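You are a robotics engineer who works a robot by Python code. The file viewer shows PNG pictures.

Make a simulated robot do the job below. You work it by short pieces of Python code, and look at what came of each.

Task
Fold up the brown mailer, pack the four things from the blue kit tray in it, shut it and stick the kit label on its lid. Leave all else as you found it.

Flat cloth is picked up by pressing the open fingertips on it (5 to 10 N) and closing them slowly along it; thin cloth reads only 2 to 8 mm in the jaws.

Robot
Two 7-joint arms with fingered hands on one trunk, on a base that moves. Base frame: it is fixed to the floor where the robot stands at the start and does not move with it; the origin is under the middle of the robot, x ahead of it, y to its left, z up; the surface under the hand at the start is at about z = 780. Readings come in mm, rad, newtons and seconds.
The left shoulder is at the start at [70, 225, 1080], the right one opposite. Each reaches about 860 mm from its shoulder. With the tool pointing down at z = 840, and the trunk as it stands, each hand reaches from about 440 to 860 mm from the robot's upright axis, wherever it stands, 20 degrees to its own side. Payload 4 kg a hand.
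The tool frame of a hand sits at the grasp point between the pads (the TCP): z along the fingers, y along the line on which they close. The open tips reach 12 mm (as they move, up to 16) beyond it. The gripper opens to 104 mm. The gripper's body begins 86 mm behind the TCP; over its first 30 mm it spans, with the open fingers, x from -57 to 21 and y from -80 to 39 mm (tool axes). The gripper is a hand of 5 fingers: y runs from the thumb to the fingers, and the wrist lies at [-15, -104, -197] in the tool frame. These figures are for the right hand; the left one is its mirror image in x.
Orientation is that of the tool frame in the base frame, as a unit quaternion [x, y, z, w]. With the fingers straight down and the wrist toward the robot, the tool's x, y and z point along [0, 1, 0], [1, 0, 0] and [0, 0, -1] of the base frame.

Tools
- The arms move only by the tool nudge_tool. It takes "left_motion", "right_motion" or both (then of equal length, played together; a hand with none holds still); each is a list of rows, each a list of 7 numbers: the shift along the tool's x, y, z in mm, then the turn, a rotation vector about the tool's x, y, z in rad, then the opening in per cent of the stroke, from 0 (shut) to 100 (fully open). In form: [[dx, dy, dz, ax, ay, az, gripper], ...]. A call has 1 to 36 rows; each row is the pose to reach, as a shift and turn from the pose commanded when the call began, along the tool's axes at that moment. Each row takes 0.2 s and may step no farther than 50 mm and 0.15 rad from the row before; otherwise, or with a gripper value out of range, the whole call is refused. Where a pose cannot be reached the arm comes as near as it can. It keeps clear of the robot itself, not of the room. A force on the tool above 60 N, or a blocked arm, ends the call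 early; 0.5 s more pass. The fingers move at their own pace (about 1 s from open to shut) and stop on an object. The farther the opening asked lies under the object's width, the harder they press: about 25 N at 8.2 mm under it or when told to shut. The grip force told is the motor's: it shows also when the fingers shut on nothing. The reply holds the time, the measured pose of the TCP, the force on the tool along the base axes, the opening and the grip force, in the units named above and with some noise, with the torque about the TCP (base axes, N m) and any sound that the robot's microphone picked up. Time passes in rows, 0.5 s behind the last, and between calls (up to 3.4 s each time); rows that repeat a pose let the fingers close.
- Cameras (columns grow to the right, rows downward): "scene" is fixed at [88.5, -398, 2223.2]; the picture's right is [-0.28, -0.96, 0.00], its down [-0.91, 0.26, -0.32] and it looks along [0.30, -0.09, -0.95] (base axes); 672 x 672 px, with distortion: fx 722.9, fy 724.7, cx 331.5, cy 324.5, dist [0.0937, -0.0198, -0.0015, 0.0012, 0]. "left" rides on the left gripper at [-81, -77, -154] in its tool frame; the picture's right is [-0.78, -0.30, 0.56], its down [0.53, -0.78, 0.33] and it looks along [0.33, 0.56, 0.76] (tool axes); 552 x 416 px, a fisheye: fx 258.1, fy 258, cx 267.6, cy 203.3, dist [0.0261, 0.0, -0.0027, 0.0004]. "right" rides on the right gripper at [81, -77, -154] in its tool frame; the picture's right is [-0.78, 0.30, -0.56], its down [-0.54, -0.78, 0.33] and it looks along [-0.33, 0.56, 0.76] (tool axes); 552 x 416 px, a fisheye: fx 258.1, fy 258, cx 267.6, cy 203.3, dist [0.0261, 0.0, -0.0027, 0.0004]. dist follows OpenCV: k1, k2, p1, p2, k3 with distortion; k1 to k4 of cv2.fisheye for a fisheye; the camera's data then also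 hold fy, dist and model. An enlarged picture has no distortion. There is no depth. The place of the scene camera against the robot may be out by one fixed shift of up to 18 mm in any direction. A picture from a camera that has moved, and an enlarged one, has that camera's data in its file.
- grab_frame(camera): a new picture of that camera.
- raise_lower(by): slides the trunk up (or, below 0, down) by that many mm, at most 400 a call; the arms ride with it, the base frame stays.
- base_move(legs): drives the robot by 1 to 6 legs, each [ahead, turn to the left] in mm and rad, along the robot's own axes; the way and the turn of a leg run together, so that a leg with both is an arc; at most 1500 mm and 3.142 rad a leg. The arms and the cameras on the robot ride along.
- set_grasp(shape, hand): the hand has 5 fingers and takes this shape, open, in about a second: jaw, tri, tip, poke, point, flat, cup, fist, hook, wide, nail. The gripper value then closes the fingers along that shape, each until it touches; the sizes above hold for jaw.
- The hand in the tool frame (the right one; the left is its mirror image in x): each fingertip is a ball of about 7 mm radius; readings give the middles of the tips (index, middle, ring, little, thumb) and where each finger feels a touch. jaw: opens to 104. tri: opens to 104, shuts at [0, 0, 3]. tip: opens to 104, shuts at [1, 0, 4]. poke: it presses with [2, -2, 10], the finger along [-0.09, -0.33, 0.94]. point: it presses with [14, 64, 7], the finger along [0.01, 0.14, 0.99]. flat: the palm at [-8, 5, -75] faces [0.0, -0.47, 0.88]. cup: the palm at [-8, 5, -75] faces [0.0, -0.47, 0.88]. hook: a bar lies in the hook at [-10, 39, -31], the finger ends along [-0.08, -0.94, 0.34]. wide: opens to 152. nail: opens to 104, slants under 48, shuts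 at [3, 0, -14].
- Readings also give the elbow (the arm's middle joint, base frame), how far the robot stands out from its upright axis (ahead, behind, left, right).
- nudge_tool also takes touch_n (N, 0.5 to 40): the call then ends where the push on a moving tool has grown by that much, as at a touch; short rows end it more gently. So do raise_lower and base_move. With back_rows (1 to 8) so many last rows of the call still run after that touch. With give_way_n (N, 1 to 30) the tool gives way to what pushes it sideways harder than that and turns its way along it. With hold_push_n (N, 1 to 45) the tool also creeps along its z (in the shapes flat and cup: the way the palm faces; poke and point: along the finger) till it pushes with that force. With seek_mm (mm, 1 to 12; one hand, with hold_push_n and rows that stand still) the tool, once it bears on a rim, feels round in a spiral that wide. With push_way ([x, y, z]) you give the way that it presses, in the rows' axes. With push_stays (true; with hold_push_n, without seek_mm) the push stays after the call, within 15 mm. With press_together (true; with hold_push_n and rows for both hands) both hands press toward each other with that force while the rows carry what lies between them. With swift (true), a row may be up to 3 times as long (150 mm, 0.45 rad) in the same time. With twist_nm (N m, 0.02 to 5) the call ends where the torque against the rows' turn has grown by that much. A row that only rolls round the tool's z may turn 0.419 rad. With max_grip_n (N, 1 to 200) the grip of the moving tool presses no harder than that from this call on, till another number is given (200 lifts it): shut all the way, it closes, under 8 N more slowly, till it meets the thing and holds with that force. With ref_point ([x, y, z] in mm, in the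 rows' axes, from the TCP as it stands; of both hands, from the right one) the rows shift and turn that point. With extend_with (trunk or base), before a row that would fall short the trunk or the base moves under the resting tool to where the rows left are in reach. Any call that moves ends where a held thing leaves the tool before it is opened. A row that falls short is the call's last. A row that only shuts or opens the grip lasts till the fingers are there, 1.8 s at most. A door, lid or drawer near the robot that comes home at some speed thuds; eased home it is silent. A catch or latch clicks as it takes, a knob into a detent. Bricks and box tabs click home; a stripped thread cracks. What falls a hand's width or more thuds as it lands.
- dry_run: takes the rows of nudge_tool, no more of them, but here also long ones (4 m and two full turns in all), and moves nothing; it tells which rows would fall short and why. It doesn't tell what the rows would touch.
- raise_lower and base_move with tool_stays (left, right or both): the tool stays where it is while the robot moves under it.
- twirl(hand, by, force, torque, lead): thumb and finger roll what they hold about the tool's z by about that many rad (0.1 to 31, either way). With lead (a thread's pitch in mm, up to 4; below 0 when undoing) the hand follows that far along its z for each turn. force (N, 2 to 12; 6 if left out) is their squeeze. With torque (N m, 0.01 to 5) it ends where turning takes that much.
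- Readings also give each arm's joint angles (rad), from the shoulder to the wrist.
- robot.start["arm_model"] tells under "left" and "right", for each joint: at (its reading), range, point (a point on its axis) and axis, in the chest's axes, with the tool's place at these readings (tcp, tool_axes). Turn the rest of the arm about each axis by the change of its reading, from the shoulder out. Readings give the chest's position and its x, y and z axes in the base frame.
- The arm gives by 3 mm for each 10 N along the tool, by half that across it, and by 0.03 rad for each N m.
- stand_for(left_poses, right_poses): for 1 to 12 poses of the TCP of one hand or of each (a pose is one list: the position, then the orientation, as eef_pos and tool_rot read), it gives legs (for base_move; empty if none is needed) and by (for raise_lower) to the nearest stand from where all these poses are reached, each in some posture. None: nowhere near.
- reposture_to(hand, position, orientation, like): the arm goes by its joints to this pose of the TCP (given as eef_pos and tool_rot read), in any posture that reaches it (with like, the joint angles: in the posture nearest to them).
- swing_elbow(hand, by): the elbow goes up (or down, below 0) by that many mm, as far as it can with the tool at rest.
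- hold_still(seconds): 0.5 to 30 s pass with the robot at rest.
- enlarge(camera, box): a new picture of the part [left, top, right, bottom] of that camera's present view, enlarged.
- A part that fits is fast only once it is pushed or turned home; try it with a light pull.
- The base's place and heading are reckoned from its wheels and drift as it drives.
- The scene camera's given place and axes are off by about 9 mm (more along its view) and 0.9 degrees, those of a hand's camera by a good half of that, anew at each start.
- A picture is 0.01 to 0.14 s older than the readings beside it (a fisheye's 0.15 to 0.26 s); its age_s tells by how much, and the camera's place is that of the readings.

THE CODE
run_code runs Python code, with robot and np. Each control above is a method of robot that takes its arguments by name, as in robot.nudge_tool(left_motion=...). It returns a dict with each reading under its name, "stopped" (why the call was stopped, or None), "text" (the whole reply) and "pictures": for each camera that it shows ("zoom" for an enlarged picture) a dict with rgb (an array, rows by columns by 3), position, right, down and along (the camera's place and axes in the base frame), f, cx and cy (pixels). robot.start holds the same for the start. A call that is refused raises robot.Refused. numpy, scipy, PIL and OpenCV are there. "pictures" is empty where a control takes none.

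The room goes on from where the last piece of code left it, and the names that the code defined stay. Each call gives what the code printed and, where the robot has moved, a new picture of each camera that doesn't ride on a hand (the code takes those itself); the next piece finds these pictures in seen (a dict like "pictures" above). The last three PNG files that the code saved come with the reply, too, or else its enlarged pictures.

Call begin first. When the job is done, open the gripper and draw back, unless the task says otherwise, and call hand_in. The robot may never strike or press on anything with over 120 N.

Request:
begin()

```text
The code runs in /workdir/runs/start0.
time_s: 0.0
left_eef_pos: [507.6, -44.1, 968.2]
left_tool_rot: [0.707, 0.707, -0.001, -0.001]
left_contact_force: [0.1, 0.1, 0.3]
left_torque: [0.0, 0.0, -0.02]
left_opening: 103.8
left_gripper_force: 0.0
left_shape: jaw
left_fingertips: [[-5.1, 58.6, 3.2], [11.2, 59.6, 4.4], [27.7, 59.8, -0.5], [42.5, 57.5, -18.6], [-0.3, -59.6, 1.9]]
left_joint angles: [1.326, 0.099, -1.047, 1.812, 0.702, -2.011, 1.257]
left_elbow: [392.9, 240.2, 1005.6]
right_eef_pos: [377.1, -481.3, 1037.8]
right_tool_rot: [0.707, 0.707, 0.001, -0.001]
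right_contact_force: [-0.4, -0.9, 0.0]
right_torque: [0.02, -0.03, 0.0]
right_opening: 103.5
right_gripper_force: 0.0
right_shape: jaw
right_fingertips: [[6.1, 58.3, 2.7], [-11.0, 59.0, 3.2], [-28.9, 58.9, -0.2], [-43.5, 56.9, -19.2], [-0.2, -58.7, 1.9]]
right_joint angles: [0.791, 2.135, -0.6, 2.03, 1.962, -0.988, 0.124]
right_elbow: [-33.9, -509.8, 1209.4]
trunk travel left (down, up): [-575.0, 365.0]
robot x, y, heading: [2.9, 0.0, -0.001]
stands out: [583.0, 270.0, 309.0, 579.0]
chest position: [-0.4, 0.3, 1079.3]
chest axes: [[1.0, 0.0, -0.0001], [0.0, 1.0, 0.0002], [0.0001, -0.0002, 1.0]]
at 0 s; pictures: scene
```

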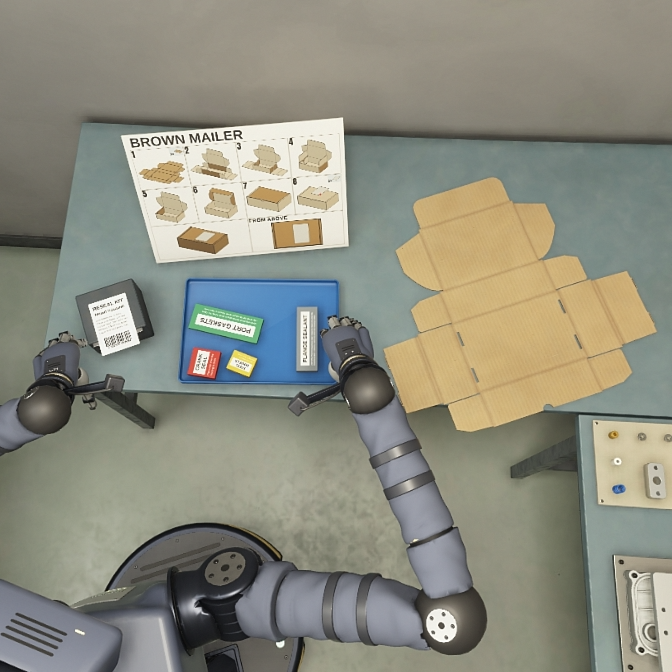

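```python
import numpy as np, cv2, json
from PIL import Image
print(robot.start.keys())
print(robot.start['arm_model'])
def save(p,name):
    Image.fromarray(np.asarray(p['rgb']).astype(np.uint8)).save(name)
r=robot.enlarge(camera='scene',box=[115,110,355,270]); save(r['pictures']['zoom'],'card.png')
print({k:v for k,v in r['pictures']['zoom'].items() if k!='rgb'}, r['pictures']['zoom']['rgb'].shape)
r=robot.enlarge(camera='scene',box=[370,160,672,450]); save(r['pictures']['zoom'],'mailer.png')
r=robot.enlarge(camera='scene',box=[60,250,360,400]); save(r['pictures']['zoom'],'tray.png')
print({k:v for k,v in robot.start['pictures']['scene'].items() if k!='rgb'})
```

```text
dict_keys(['stopped', 'text', 'time_s', 'left_eef_pos', 'left_tool_rot', 'left_contact_force', 'left_torque', 'left_opening', 'left_gripper_force', 'left_shape', 'left_fingertips', 'left_joint angles', 'left_elbow', 'right_eef_pos', 'right_tool_rot', 'right_contact_force', 'right_torque', 'right_opening', 'right_gripper_force', 'right_shape', 'right_fingertips', 'right_joint angles', 'right_elbow', 'trunk travel left (down, up)', 'robot x, y, heading', 'stands out', 'chest position', 'chest axes', 'pictures', 'arm_model'])
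{'left': {'at': [1.32662, 0.09966, -1.04737, 1.81183, 0.7011, -2.0101, 1.25594], 'range': [[-1.15192, 2.96706], [-0.40143, 2.56563], [-2.56563, 2.56563], [0.03491, 2.51327], [-2.86234, 2.86234], [-2.00713, 2.00713], [-3.00197, 3.00197]], 'point': [[69.9, 155.2, 0.0], [69.9, 225.2, 0.0], [165.4, 235.1, -23.8], [392.6, 240.8, -70.0], [409.1, 153.2, -22.0], [402.4, -28.2, 85.2], [435.5, -28.2, 41.2]], 'axis': [[0.0, -1.0, 0.0002], [0.2416, 0.0002, 0.9704], [-0.9656, -0.0994, 0.2404], [-0.161, -0.4976, -0.8523], [0.0321, 0.8605, -0.5084], [-0.7593, -0.3098, -0.5723], [-0.6019, 0.0001, 0.7985]], 'slides': [False, False, False, False, False, False, False], 'tcp': [506.8, -43.2, -112.1], 'tool_axes': [[0.0, 1.0, -0.0001], [1.0, 0.0, 0.0002], [0.0002, -0.0001, -1.0]]}, 'right': {'at': [0.79133, 2.13454, -0.60074, 2.03052, 1.9621, -0.98716, 0.12462], 'range': [[-1.15192, 2.96706], [-0.40143, 2.56563], [-2.56563, 2.56563], [0.03491, 2.51327], [-2.86234, 2.86234], [-2.00713, 2.00713], [-3.00197, 3.00197]], 'point': [[69.9, -154.8, 0.1], [69.9, -224.8, 0.1], [32.2, -308.5, 37.3], [-37.2, -509.7, 129.1], [62.7, -517.2, 143.9], [272.0, -495.2, 156.1], [305.0, -495.2, 112.2]], 'axis': [[0.0, -1.0, 0.0002], [-0.7029, -0.0001, -0.7113], [-0.3801, -0.8452, 0.3757], [-0.0987, 0.4409, 0.8921], [0.9928, 0.1044, 0.0582], [0.1, -0.9922, 0.0739], [0.6018, 0.0011, -0.7987]], 'slides': [False, False, False, False, False, False, False], 'tcp': [376.4, -480.0, -41.1], 'tool_axes': [[-0.0007, 1.0, 0.0009], [1.0, 0.0007, 0.0], [0.0, 0.0009, -1.0]]}}
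{'position': array([  88.5, -398. , 2223.2]), 'right': array([-0.2767, -0.961 ,  0.    ]), 'down': array([-0.912 ,  0.2626, -0.315 ]), 'along': array([ 0.3027, -0.0872, -0.9491]), 'f': 2038.3, 'cx': 605.7, 'cy': 710.7, 'age_s': 0.084} (672, 672, 3)
{'position': array([  88.5, -398. , 2223.2]), 'right': array([-0.2767, -0.961 ,  0.    ]), 'down': array([-0.912 ,  0.2626, -0.315 ]), 'along': array([ 0.3027, -0.0872, -0.9491]), 'f': 722.9, 'cx': 331.5, 'cy': 324.5, 'fy': 724.7, 'dist': array([ 0.0937, -0.0198, -0.0015,  0.0012,  0.    ]), 'model': 'radial', 'age_s': 0.084}
at 0 s; pictures: card.png, mailer.png, tray.png
```

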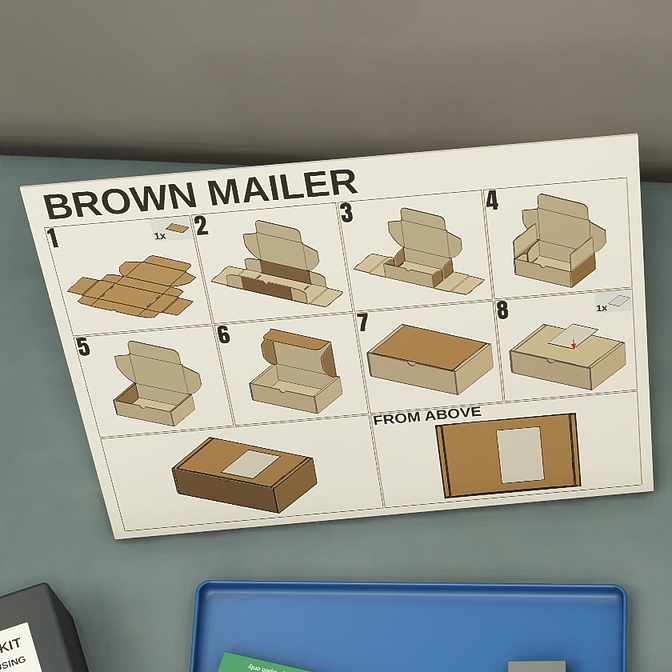

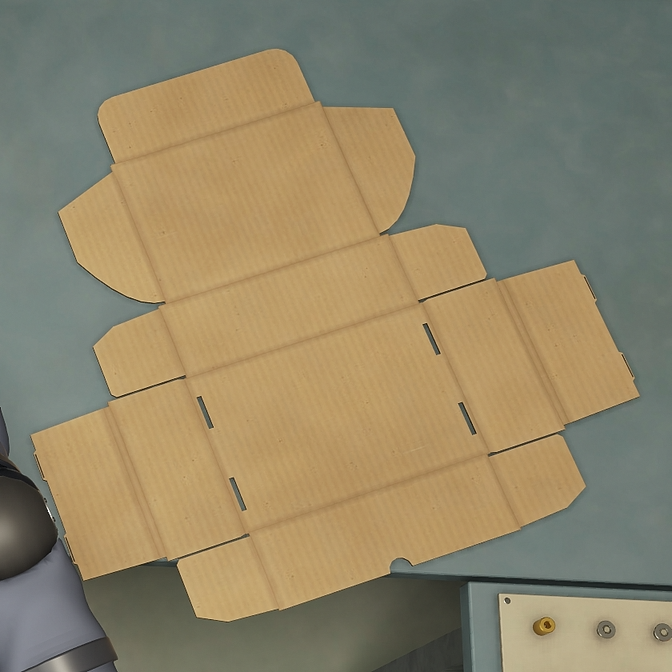

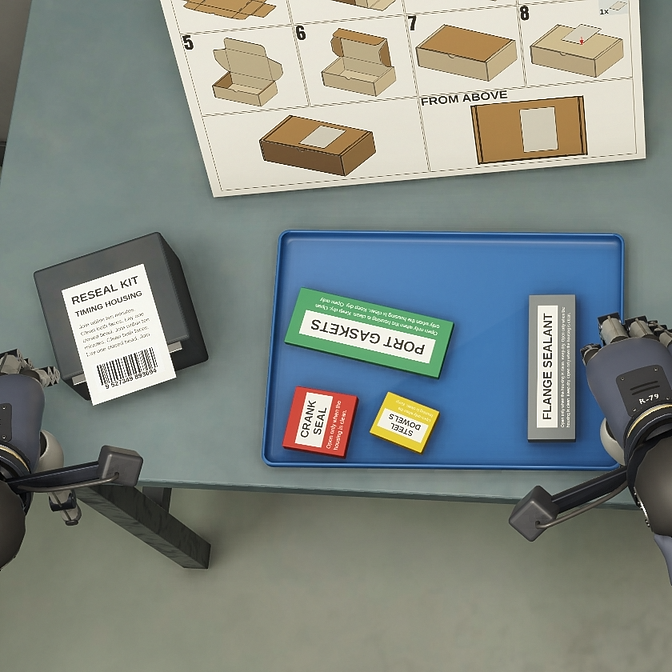

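```python
r=robot.enlarge(camera='scene',box=[128,138,240,230]); save(r['pictures']['zoom'],'card1.png')
r=robot.enlarge(camera='scene',box=[236,128,348,220]); save(r['pictures']['zoom'],'card2.png')
r=robot.enlarge(camera='scene',box=[236,170,348,260]); save(r['pictures']['zoom'],'card3.png')
```

```text
at 0 s; pictures: card1.png, card2.png, card3.png
```

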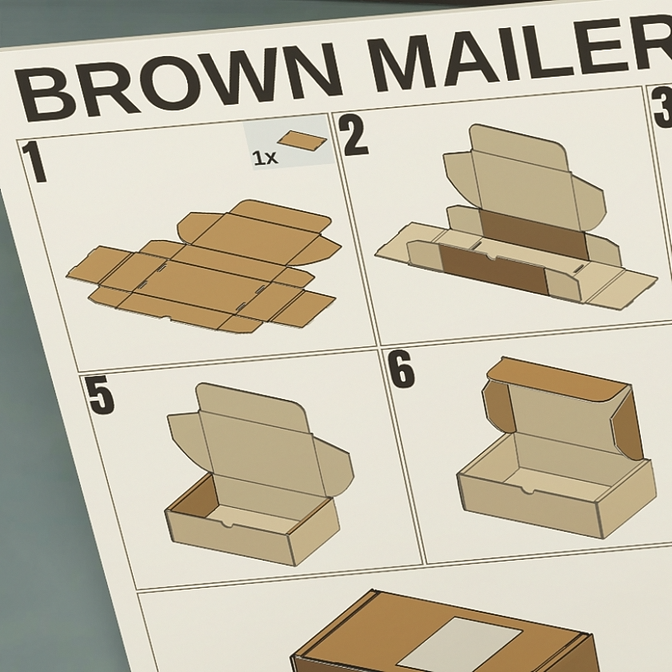

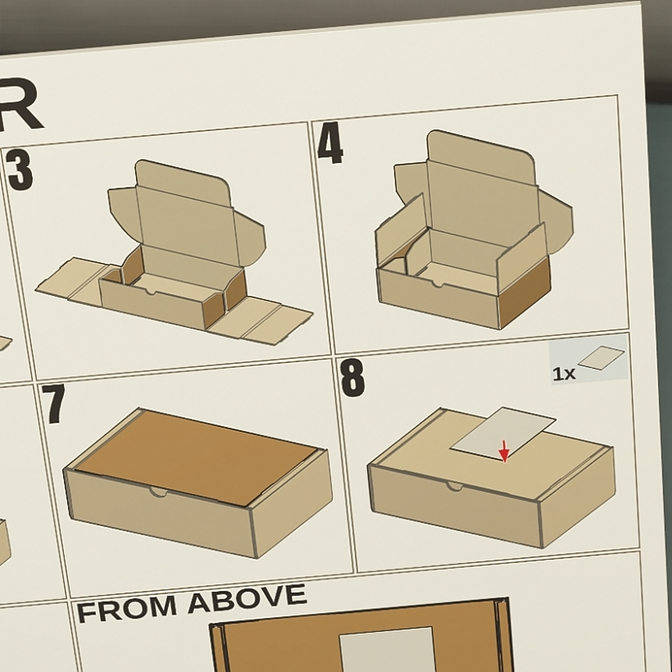

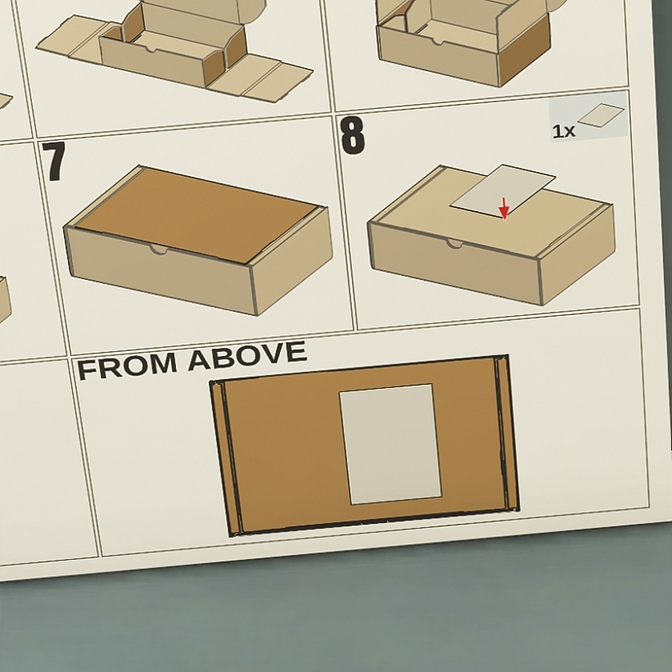

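```python
from scipy.spatial.transform import Rotation as R
np.set_printoptions(precision=2,suppress=True,linewidth=150)
def camR(p):
    M=np.array([p['right'],p['down'],p['along']],float)
    u,s,vt=np.linalg.svd(M); return u@vt
def project(p,P):
    P=np.asarray(P,float); sh=P.shape[:-1]; P=P.reshape(-1,3)
    c=(P-np.asarray(p['position']))@camR(p).T
    fx=p['f']; fy=p.get('fy',fx); d=p.get('dist',None); m=p.get('model',None)
    if m is None or d is None:
        x=c[:,0]/c[:,2]; y=c[:,1]/c[:,2]
    elif m=='radial':
        x=c[:,0]/c[:,2]; y=c[:,1]/c[:,2]; r2=x*x+y*y
        k=1+d[0]*r2+d[1]*r2**2+d[4]*r2**3
        x,y=x*k+2*d[2]*x*y+d[3]*(r2+2*x*x), y*k+d[2]*(r2+2*y*y)+2*d[3]*x*y
    else:
        rr=np.hypot(c[:,0],c[:,1]); th=np.arctan2(rr,c[:,2])
        td=th*(1+d[0]*th**2+d[1]*th**4+d[2]*th**6+d[3]*th**8)
        s=td/np.maximum(rr,1e-9); x=c[:,0]*s; y=c[:,1]*s
    return np.stack([fx*x+p['cx'],fy*y+p['cy']],-1).reshape(sh+(2,))
def ray(p,uv):
    uv=np.asarray(uv,float).reshape(-1,1,2)
    fx=p['f']; fy=p.get('fy',fx); d=p.get('dist',None); m=p.get('model',None)
    K=np.array([[fx,0,p['cx']],[0,fy,p['cy']],[0,0,1]])
    if m is None or d is None:
        n=(uv[:,0]-[p['cx'],p['cy']])/[fx,fy]; v=np.c_[n,np.ones(len(n))]
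    elif m=='radial':
        n=cv2.undistortPoints(uv,K,np.asarray(d,float))[:,0]; v=np.c_[n,np.ones(len(n))]
    else:
        n=(uv[:,0]-[p['cx'],p['cy']])/[fx,fy]; td=np.hypot(n[:,0],n[:,1]); th=td.copy()
        for i in range(20):
            th=td/(1+d[0]*th**2+d[1]*th**4+d[2]*th**6+d[3]*th**8)
        v=np.c_[n/np.maximum(td,1e-9)[:,None]*np.sin(th)[:,None],np.cos(th)]
    v=v@camR(p); return v/np.linalg.norm(v,axis=1)[:,None]
def onz(p,uv,z):
    v=ray(p,uv); o=np.asarray(p['position'],float)
    return (o+v*((z-o[2])/v[:,2])[:,None]).squeeze()
def triang(obs):
    A=np.zeros((3,3));b=np.zeros(3)
    for p,uv in obs:
        v=ray(p,uv)[0]; M=np.eye(3)-np.outer(v,v); A+=M; b+=M@np.asarray(p['position'],float)
    X=np.linalg.solve(A,b)
    return X,[float(np.linalg.norm(np.cross(X-p['position'],ray(p,uv)[0]))) for p,uv in obs]
def topview(p,x0,x1,y0,y1,z,s=1.0,grid=50,name=None):
    # image up=+x, left=+y
    xs=np.arange(x1,x0,-1/s); ys=np.arange(y1,y0,-1/s)
    X,Y=np.meshgrid(xs,ys,indexing='ij'); uv=project(p,np.stack([X,Y,np.full_like(X,z)],-1)).astype(np.float32)
    im=cv2.remap(np.asarray(p['rgb']).astype(np.uint8),uv[...,0],uv[...,1],cv2.INTER_CUBIC)
    if grid:
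        ov=im.copy()
        for x in range(int(np.ceil(x0/grid))*grid,int(x1),grid):
            r_=int((x1-x)*s); cv2.line(ov,(0,r_),(im.shape[1],r_),(255,255,0),1); cv2.putText(im,str(x),(2,r_-2),0,0.4,(255,0,0),1); cv2.putText(ov,str(x),(2,r_-2),0,0.4,(255,0,0),1)
        for y in range(int(np.ceil(y0/grid))*grid,int(y1),grid):
            c_=int((y1-y)*s); cv2.line(ov,(c_,0),(c_,im.shape[0]),(255,255,0),1); cv2.putText(im,str(y),(c_+2,12),0,0.4,(255,0,0),1); cv2.putText(ov,str(y),(c_+2,12),0,0.4,(255,0,0),1)
        im=cv2.addWeighted(im,0.7,ov,0.3,0)
    if name: Image.fromarray(im).save(name)
    return im
S0=robot.start['pictures']['scene']
topview(S0,-400,1100,-1400,300,780,0.6,100,'top.png')
pl=robot.grab_frame(camera='left')['pictures']['left']; pr=robot.grab_frame(camera='right')['pictures']['right']
save(pl,'l.png'); save(pr,'r.png')
print({k:v for k,v in pr.items() if k!='rgb'})
```

```text
{'position': array([ 300. , -398.8, 1193. ]), 'right': array([ 0.3 , -0.78,  0.55]), 'down': array([-0.78, -0.54, -0.33]), 'along': array([ 0.56, -0.33, -0.76]), 'f': 258.1, 'cx': 267.6, 'cy': 203.3, 'fy': 258.0, 'dist': array([ 0.03,  0.  , -0.  ,  0.  ]), 'model': 'fisheye', 'age_s': 0.193}
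at 0 s; pictures: top.png, l.png, r.png
```

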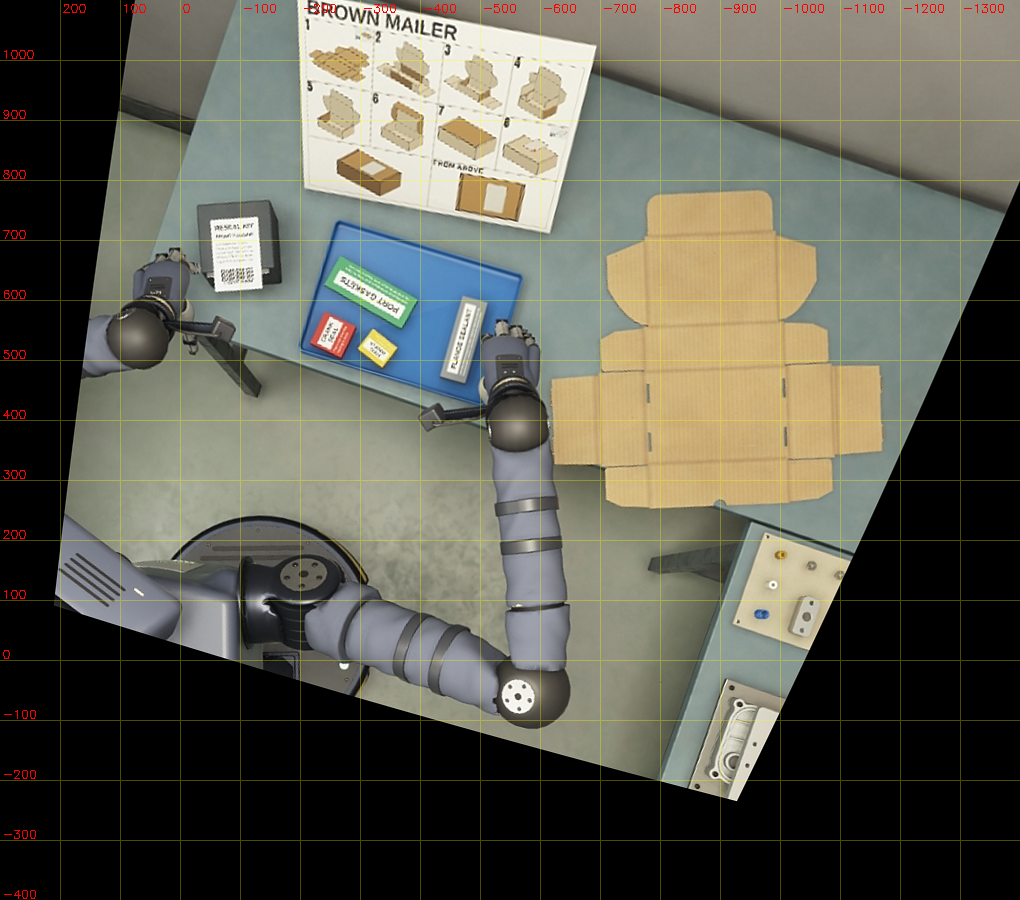

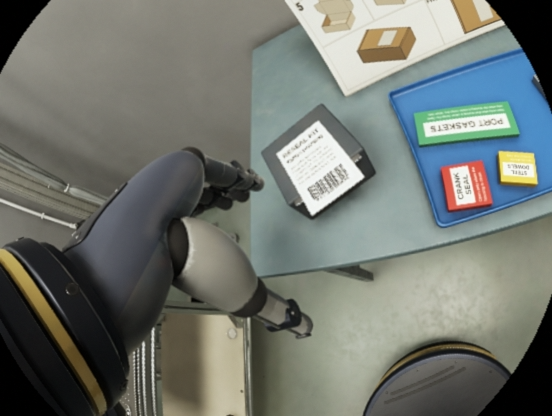

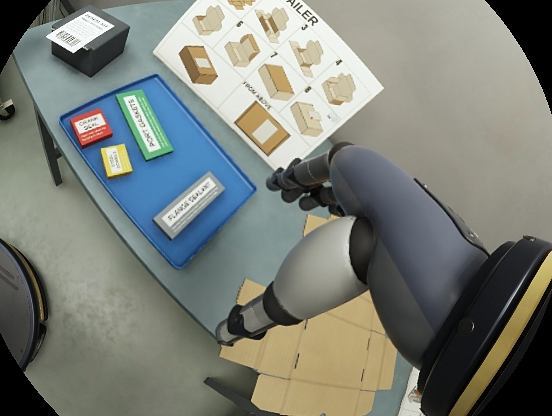

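```python
z=robot.enlarge(camera='scene',box=[370,160,672,450])['pictures']['zoom']
Z0=z
topview(z,230,810,-1200,-590,782,1.7,50,'top.png')
z1=robot.enlarge(camera='scene',box=[380,300,500,440])['pictures']['zoom']; save(z1,'a.png')
z2=robot.enlarge(camera='scene',box=[540,240,670,400])['pictures']['zoom']; save(z2,'b.png')
```

```text
at 0 s; pictures: top.png, a.png, b.png
```

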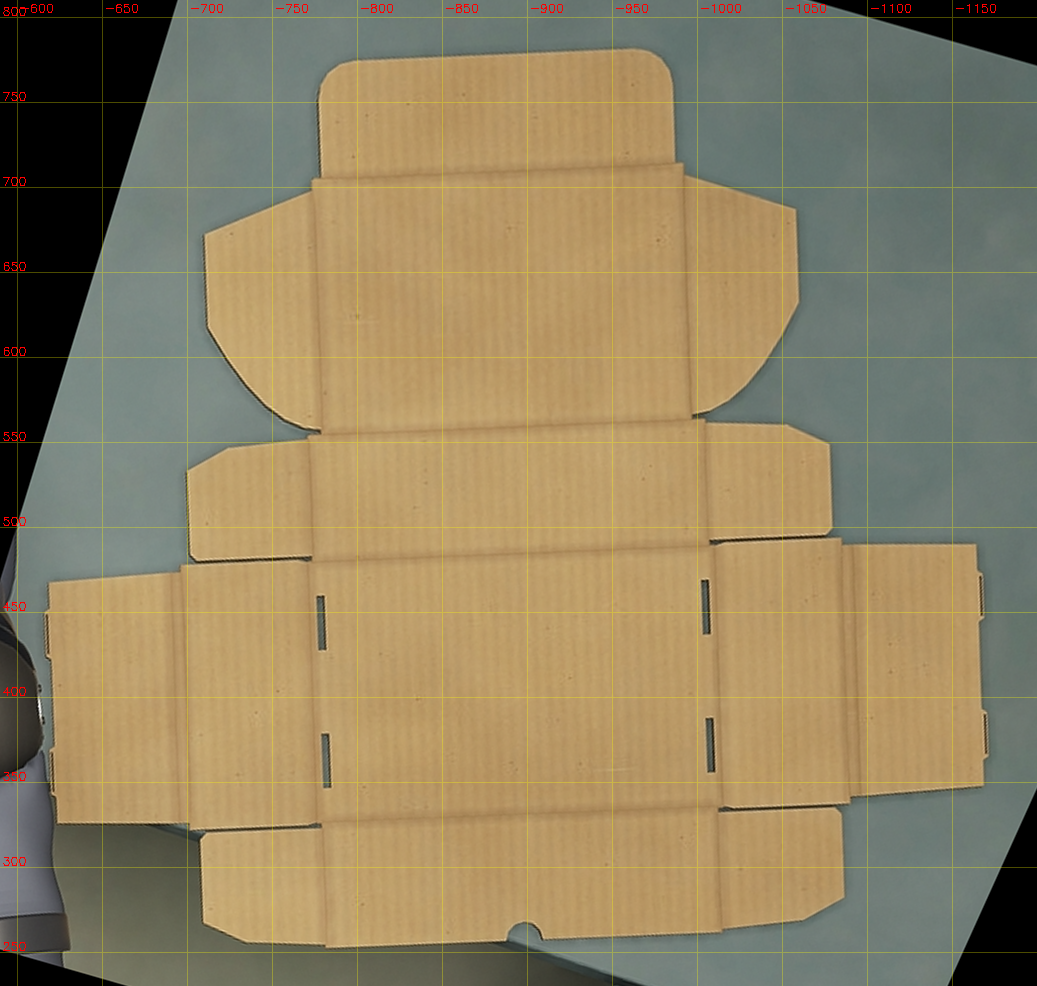

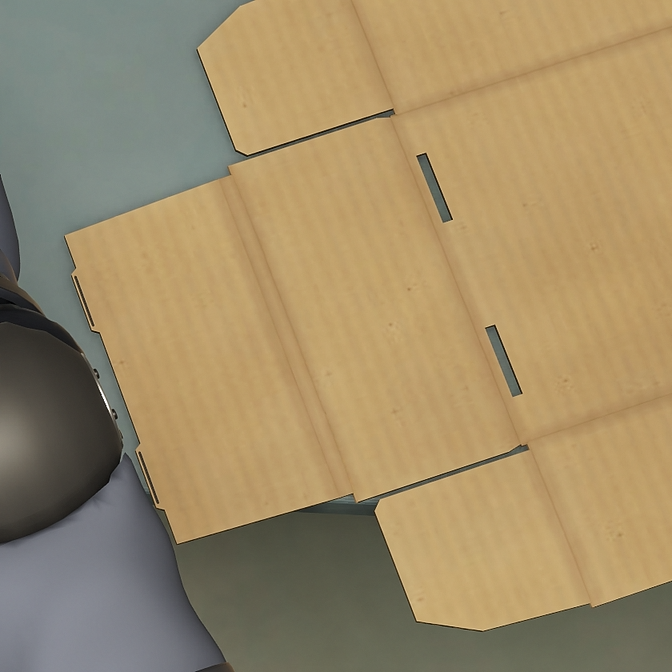

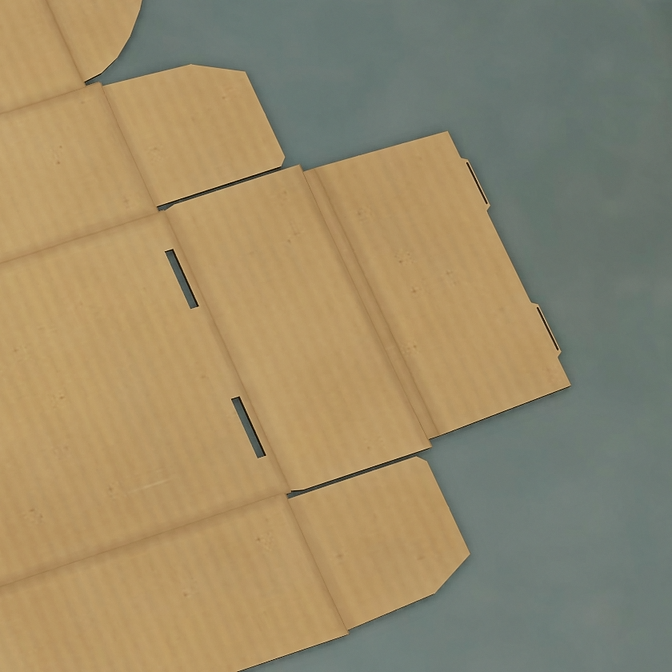

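```python
import time
from scipy.spatial.transform import Slerp
ST=dict(robot.start)
GR={'left':100.,'right':100.}
def upd(r):
    for k,v in r.items():
        if k not in('pictures',): ST[k]=v
    return r
def pose(h): return np.array(ST[h+'_eef_pos'],float), R.from_quat(ST[h+'_tool_rot'])
def tips(h):
    p,q=pose(h); return p+q.apply(np.array(ST[h+'_fingertips'],float))
def brief(r=None):
    if r is not None and r.get('stopped'): print('STOPPED:',r['stopped'])
    if r is not None:
        for ln in r['text'].split('\n'):
            k=ln.split(':')[0]
            if not any(s in k for s in ['eef_pos','tool_rot','contact_force','torque','opening','gripper_force','shape','fingertips','joint angles','elbow','trunk travel','robot x','stands out','chest','time_s']): print('  |',ln)
    for h in('left','right'):
        print(h,np.array(ST[h+'_eef_pos']),'F',np.array(ST[h+'_contact_force']),'op',ST[h+'_opening'],'gf',ST[h+'_gripper_force'],'elb',np.array(ST[h+'_elbow']).round(),'q',np.array(ST[h+'_joint angles']))
def Rz(deg): return R.from_euler('z',deg,degrees=True)
RD=R.from_matrix(np.array([[0,1,0],[1,0,0],[0,0,-1.]]).T)
def interp_paths(paths,step,astep):
    # paths: {hand:[(p,R,g),...]} equal length; returns dense lists
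    out={h:[] for h in paths}; prev={h:pose(h)+(GR[h],) for h in paths}
    n=len(next(iter(paths.values())))
    for i in range(n):
        k=1
        for h in paths:
            p,q,g=paths[h][i]; p0,q0,g0=prev[h]
            k=max(k,int(np.ceil(np.linalg.norm(np.asarray(p)-p0)/step-1e-6)),int(np.ceil((q0.inv()*q).magnitude()/astep-1e-6)))
        for h in paths:
            p,q,g=paths[h][i]; p0,q0,g0=prev[h]; p=np.asarray(p,float)
            if g is None: g=g0
            rv=(q0.inv()*q).as_rotvec()
            for j in range(1,k+1):
                t=j/k; out[h].append((p0+(p-p0)*t,q0*R.from_rotvec(rv*t),g0+(g-g0)*t))
            prev[h]=(p,q,g)
    return out
def rows_of(h,seq,ref=None):
    p0,q0=ref if ref is not None else pose(h)
    return [list(map(float,np.r_[q0.inv().apply(p-p0),(q0.inv()*q).as_rotvec(),np.clip(g,0,100)])) for p,q,g in seq]
def go(left=None,right=None,step=35,astep=0.11,quiet=False,**kw):
    paths={h:w for h,w in(('left',left),('right',right)) if w is not None}
    d=interp_paths(paths,step,astep); n=len(next(iter(d.values())))
    ref={h:pose(h) for h in d}
    for s in range(0,n,36):
        a={h+'_motion':rows_of(h,d[h][s:s+36],ref[h]) for h in d}
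        r=upd(robot.nudge_tool(**a,**kw))
        for h in d: GR[h]=d[h][s:s+36][-1][2]; ref[h]=d[h][s:s+36][-1][:2]
        if r['stopped']: break
        if any(np.linalg.norm(pose(h)[0]-ref[h][0])>12 for h in d): print('OFF TARGET',{h:pose(h)[0]-ref[h][0] for h in d}); break
    if not quiet: brief(r)
    elif r['stopped']: print('STOPPED:',r['stopped'])
    return r
def cam(c,name=None):
    p=robot.grab_frame(camera=c)['pictures'][c]
    if name: save(p,name)
    return p
def zoom(c,box,name=None):
    p=robot.enlarge(camera=c,box=[int(b) for b in box])['pictures']['zoom']
    if name: save(p,name)
    return p
r=go(left=[([480,100,1120],RD,100)],right=[([400,-400,1150],RD,100)])
print(r['text'])
cam('left','l.png');cam('right','r.png')
```

```text
  | left joints allow a turn about the tool's z of: [2.618, -2.094]
  | right joints allow a turn about the tool's z of: [2.094, -2.094]
left [ 480.6  100.9 1120.2] F [ 0.1 -0.2  0.1] op 103.8 gf 0.0 elb [ 320.  400. 1205.] q [ 2.01  0.62 -1.3   1.92  1.46 -1.76  1.26]
right [ 399.2 -399.3 1151.7] F [ 0.4 -0.6 -0.2] op 103.5 gf 0.0 elb [   2. -487. 1267.] q [ 0.44  2.22  0.01  1.93  2.13 -1.17  0.32]
time_s: 2.5
left_eef_pos: [480.6, 100.9, 1120.2]
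left_tool_rot: [0.707, 0.707, -0.001, -0.001]
left_contact_force: [0.1, -0.2, 0.1]
left_torque: [0.03, -0.02, -0.02]
left_opening: 103.8
left_gripper_force: 0.0
left_shape: jaw
left_fingertips: [[-5.1, 58.6, 3.2], [11.2, 59.6, 4.4], [27.7, 59.8, -0.5], [42.5, 57.5, -18.6], [-0.3, -59.6, 1.9]]
left_joint angles: [2.012, 0.62, -1.304, 1.915, 1.463, -1.765, 1.262]
left_elbow: [320.3, 399.5, 1204.6]
right_eef_pos: [399.2, -399.3, 1151.7]
right_tool_rot: [0.707, 0.707, 0.001, -0.001]
right_contact_force: [0.4, -0.6, -0.2]
right_torque: [-0.01, -0.02, 0.04]
right_opening: 103.5
right_gripper_force: 0.0
right_shape: jaw
right_fingertips: [[6.1, 58.3, 2.7], [-11.0, 59.0, 3.2], [-28.9, 58.9, -0.2], [-43.5, 56.9, -19.2], [-0.2, -58.7, 1.9]]
right_joint angles: [0.438, 2.22, 0.014, 1.929, 2.129, -1.169, 0.316]
right_elbow: [2.2, -487.4, 1267.0]
left joints allow a turn about the tool's z of: [2.618, -2.094]
right joints allow a turn about the tool's z of: [2.094, -2.094]
trunk travel left (down, up): [-575.0, 365.0]
robot x, y, heading: [2.9, 0.0, -0.001]
stands out: [556.0, 270.0, 471.0, 564.0]
chest position: [-0.3, 0.2, 1078.8]
chest axes: [[1.0, 0.0, -0.0002], [0.0, 1.0, 0.0003], [0.0002, -0.0003, 1.0]]
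at 2 s; pictures: scene, l.png, r.png
```

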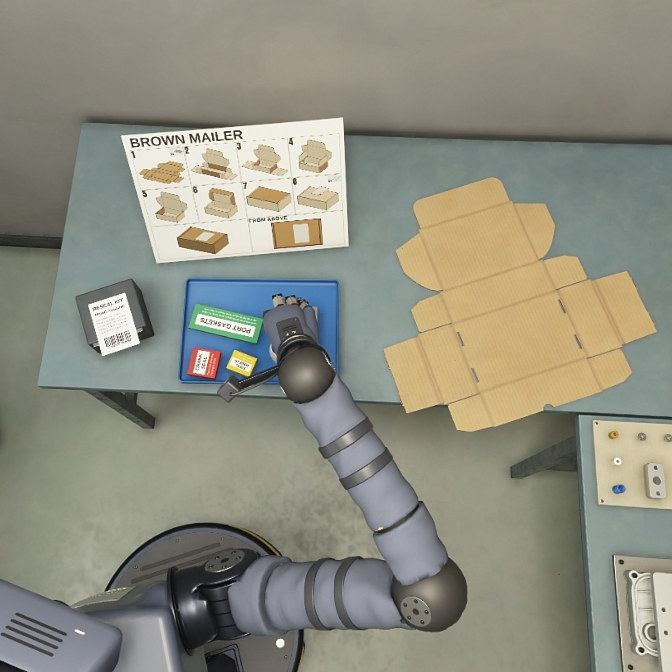

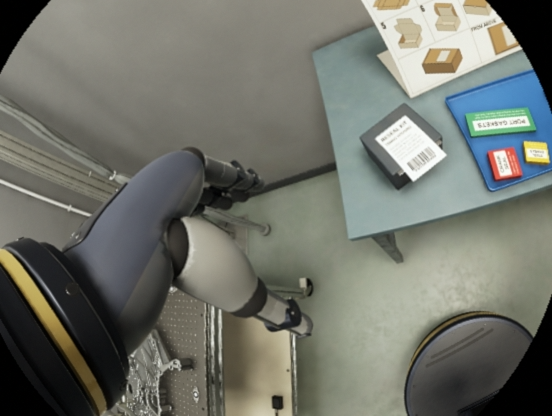

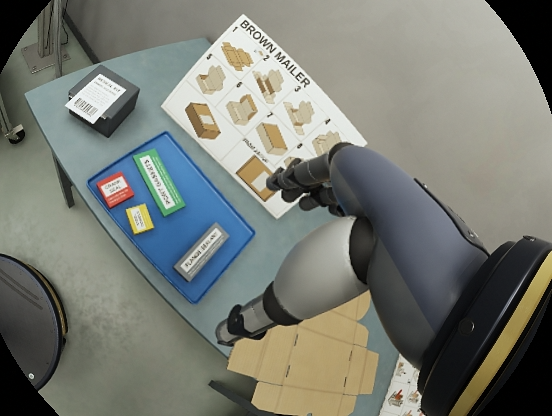

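```python
r=go(right=[([250,-600,1150],Rz(-50)*RD,100),([100,-650,1150],Rz(-110)*RD,100)])
p=cam('right','r.png')
topview(p,-1200,700,-1600,400,0,0.45,200,'top.png')
```

```text
| right joints allow a turn about the tool's z of: [1.047, -2.793]
left [ 479.5  101.9 1119.1] F [ 0.9  0.5 -0.4] op 103.8 gf 0.0 elb [ 320.  400. 1205.] q [ 2.01  0.62 -1.3   1.92  1.46 -1.76  1.26]
right [  99.  -650.5 1151.1] F [-0.2 -0.6  0.3] op 103.5 gf 0.1 elb [-141. -434. 1229.] q [ 1.03  2.5  -0.66  1.83  1.49 -1.86  1.34]
at 7 s; pictures: scene, r.png, top.png
```

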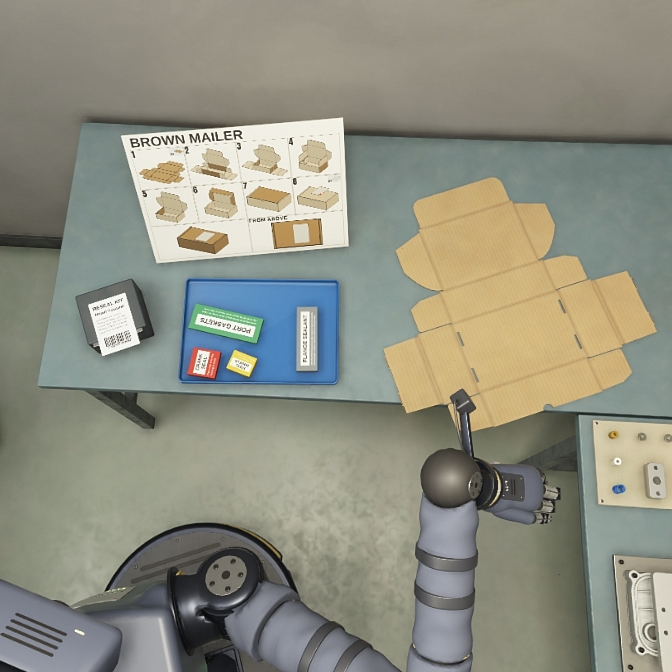

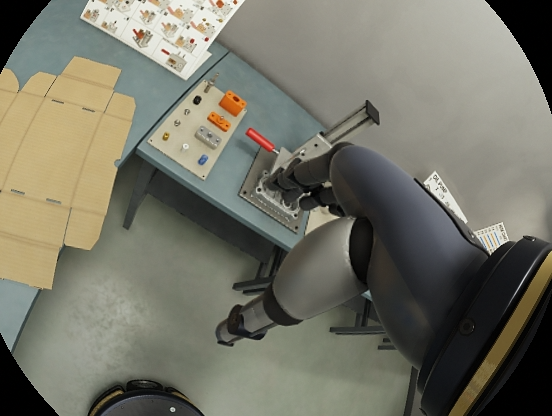

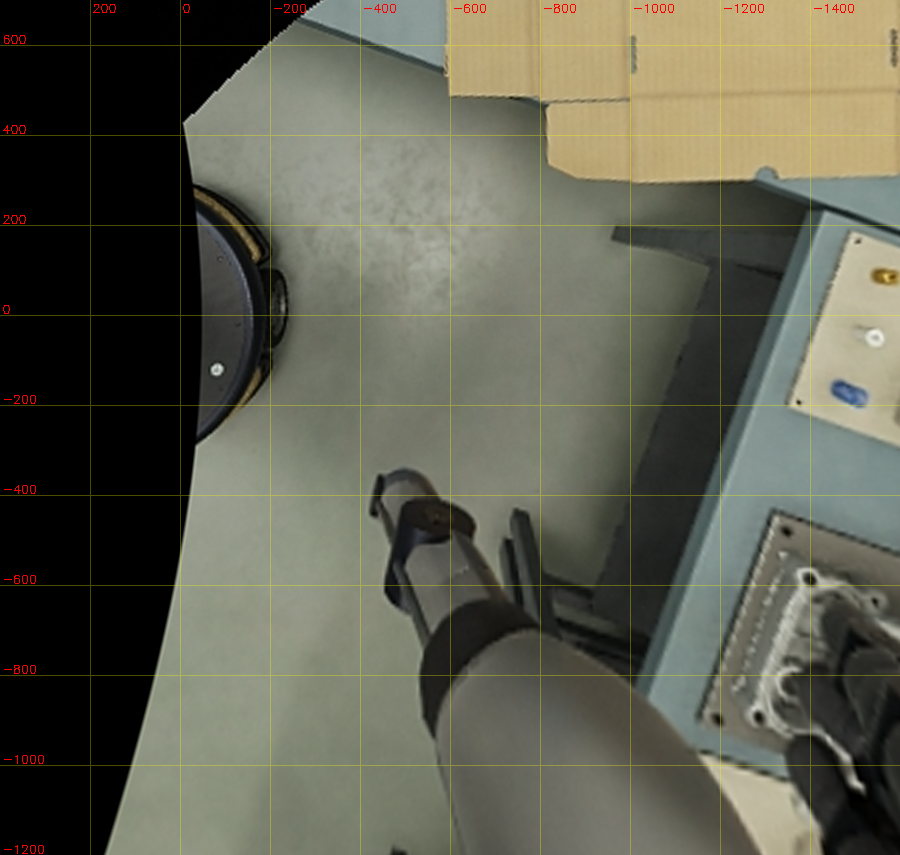

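```python
PA=p
Image.fromarray(cv2.resize(PA['rgb'],None,fx=2,fy=2,interpolation=cv2.INTER_CUBIC)).save('a.png')
r=go(right=[([-60,-620,1200],Rz(-125)*RD,100)])
PB=cam('right')
Image.fromarray(cv2.resize(PB['rgb'],None,fx=2,fy=2,interpolation=cv2.INTER_CUBIC)).save('b.png')
topview(PA,-500,900,-1700,-500,780,0.6,100,'top.png')
```

```text
OFF TARGET {'right': array([ 91.1, -17.1, -27.6])}
  | right hand out of reach, approached as far as the arm can: row 3 (row 3: joint 2, 6 at its end (1 is at the shoulder); short by 27.0 mm and 0.035 rad)
  | right joints allow a turn about the tool's z of: [0.0, -2.618]
left [ 479.8  102.2 1118.9] F [ 0.1 -0.4  0.9] op 103.8 gf 0.1 elb [ 323.  404. 1208.] q [ 2.01  0.62 -1.31  1.92  1.46 -1.76  1.26]
right [  31.1 -637.1 1172.4] F [ 0.4  0.7 -0.3] op 103.6 gf 0.1 elb [-168. -417. 1209.] q [ 1.15  2.56 -0.64  1.82  1.43 -2.    1.28]
at 8 s; pictures: scene, a.png, b.png, top.png
```

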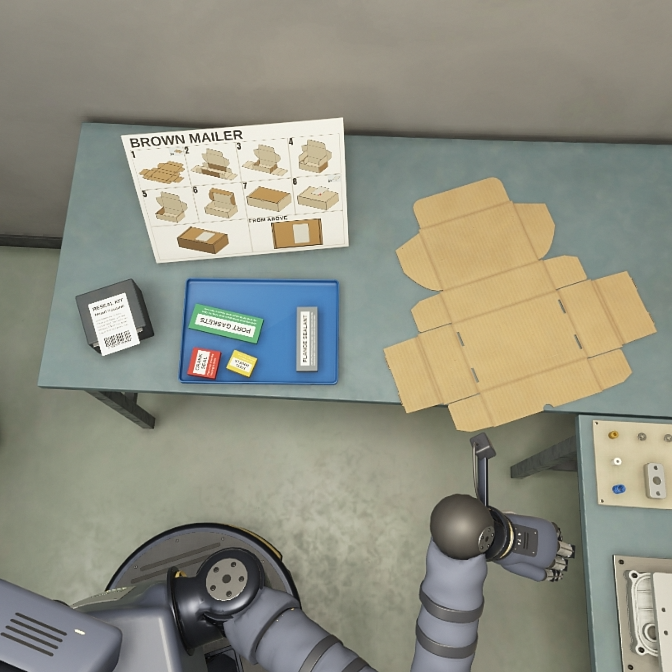

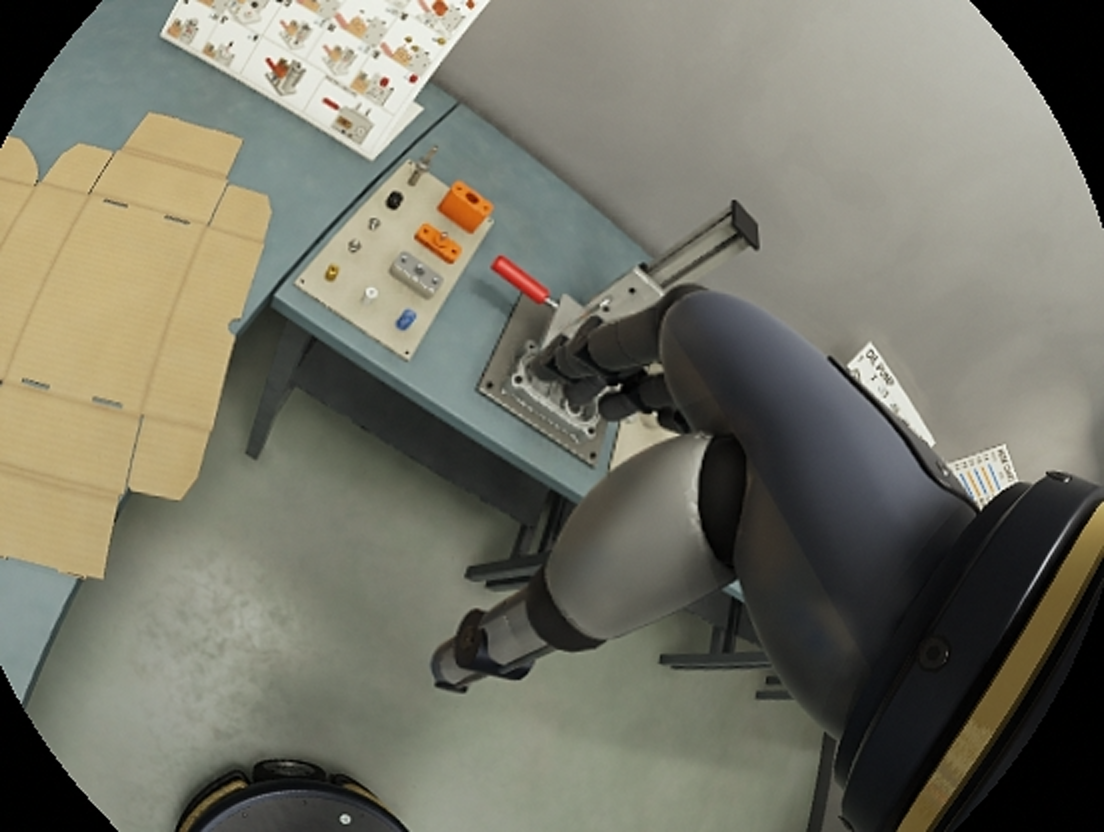

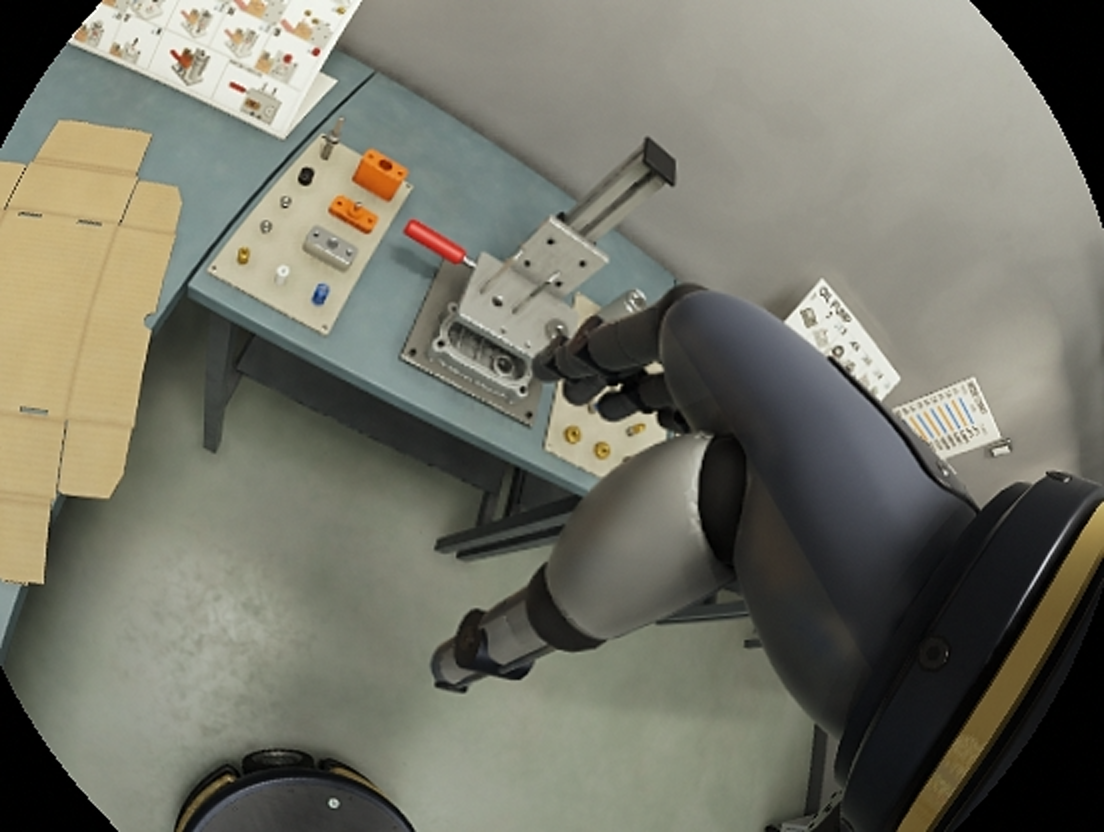

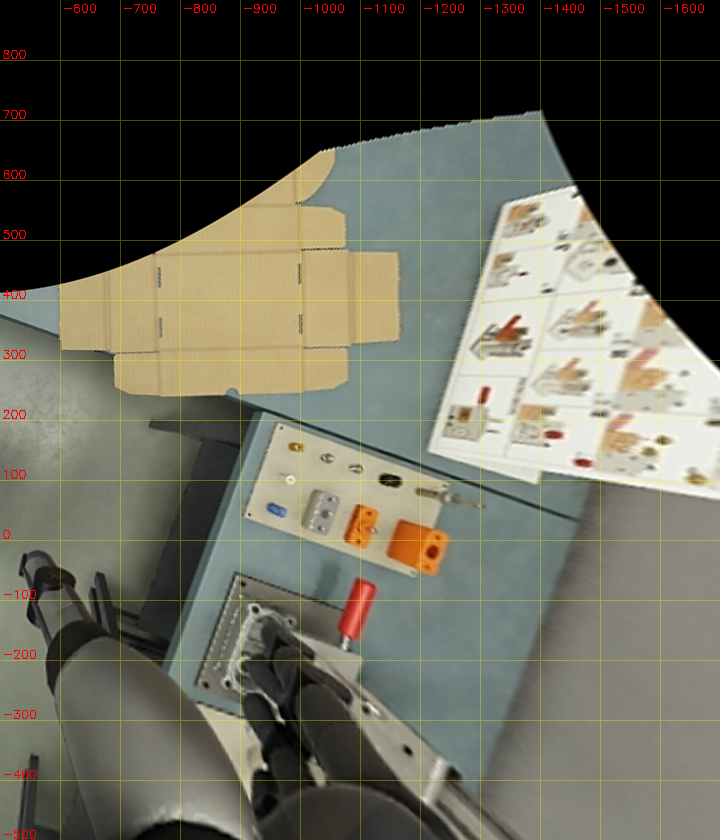

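```python
TH=-18.5
def uv_(P): 
    P=np.asarray(P,float); return Rz(-TH).apply(P)
def xy_(P): return Rz(TH).apply(np.asarray(P,float))
for nm,a,b in[('col top',(745,225),(660,161)),('handle',(497,262),(410,227)),('card corner',(373,160),(284,140)),('foot',(466,573),(436,545)),('leg',(252,457),(211,450)),('plate corner',(478,391),(402,357))]:
    X,e=triang([(PA,np.array(a)/2-0.25),(PB,np.array(b)/2-0.25)]); print(nm,X,'bench',uv_(X),e)
for nm,a in[('foot',(466,573)),('leg',(252,457)),('foot2',(660,660))]:
    print(nm,uv_(onz(PA,np.array(a)/2,0)))
for nm,a in[('card corner',(373,160)),('card corner2',(162,37)),('table corner',(274,297))]:
    print(nm,uv_(onz(PA,np.array(a)/2,780)))
for a in[(38,385),(180,389),(380,398),(560,410),(670,417),(82,122),(400,134),(670,146),(340,282),(338,383),(349,247),(579,416),(590,660)]:
    print(a,uv_(onz(S0,a,780)))
r=go(right=[([250,-600,1150],Rz(-60)*RD,100),([470,-250,1150],Rz(0)*RD,100)])
```

```text
col top [ -231.82 -1036.3   1095.2 ] bench [  108.99 -1056.3   1095.2 ] [1.9966545731368126, 1.996654573136831]
handle [  -39.39 -1049.38   843.78] bench [  295.62 -1007.65   843.78] [0.7947558583360832, 0.7947558583363885]
card corner [  146.03 -1221.79   773.26] bench [  526.17 -1112.32   773.26] [0.05265776570385171, 0.05265776570424727]
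foot [-488.79 -767.43 -110.95] bench [-220.03 -882.87 -110.95] [1.8287504264818166, 1.8287504264817998]
leg [ 177.84 -988.62  -93.07] bench [ 482.34 -881.1   -93.07] [1.9056442815521342, 1.9056442815521437]
plate corner [ -63.68 -900.48  767.45] bench [ 225.33 -874.15  767.45] [2.449115170298187, 2.4491151702981266]
foot [-175.04 -851.3     0.  ]
leg [ 473.49 -854.2     0.  ]
foot2 [-982.22 -833.58    0.  ]
card corner [  523.22 -1104.31   780.  ]
card corner2 [  948.06 -1091.11   780.  ]
table corner [ 498.46 -819.18  780.  ]
(38, 385) [534.91 257.92 780.  ]
(180, 389) [537.71 -26.74 780.  ]
(380, 398) [ 536.07 -434.15  780.  ]
(560, 410) [ 528.1  -793.92  780.  ]
(670, 417) [  524.59 -1005.83   780.  ]
(82, 122) [1147.95  259.09  780.  ]
(400, 134) [1152.17 -465.75  780.  ]
(670, 146) [ 1137.98 -1064.58   780.  ]
(340, 282) [ 785.24 -343.14  780.  ]
(338, 383) [ 563.54 -347.65  780.  ]
(349, 247) [ 867.59 -359.52  780.  ]
(579, 416) [ 517.77 -830.34  780.  ]
(590, 660) [  80.5  -815.01  780.  ]
  | right joints allow a turn about the tool's z of: [1.222, -2.443]
left [ 479.5  102.2 1119.7] F [-0.6 -0.3  0.2] op 103.8 gf 0.0 elb [ 319.  400. 1200.] q [ 2.01  0.62 -1.3   1.92  1.46 -1.76  1.26]
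right [ 469.6 -251.8 1150.4] F [ 1.1 -0.5  0.6] op 103.6 gf 0.0 elb [ 118. -447. 1320.] q [-0.13  2.36  0.62  1.91  2.01 -1.13  0.76]
at 13 s; pictures: scene
```

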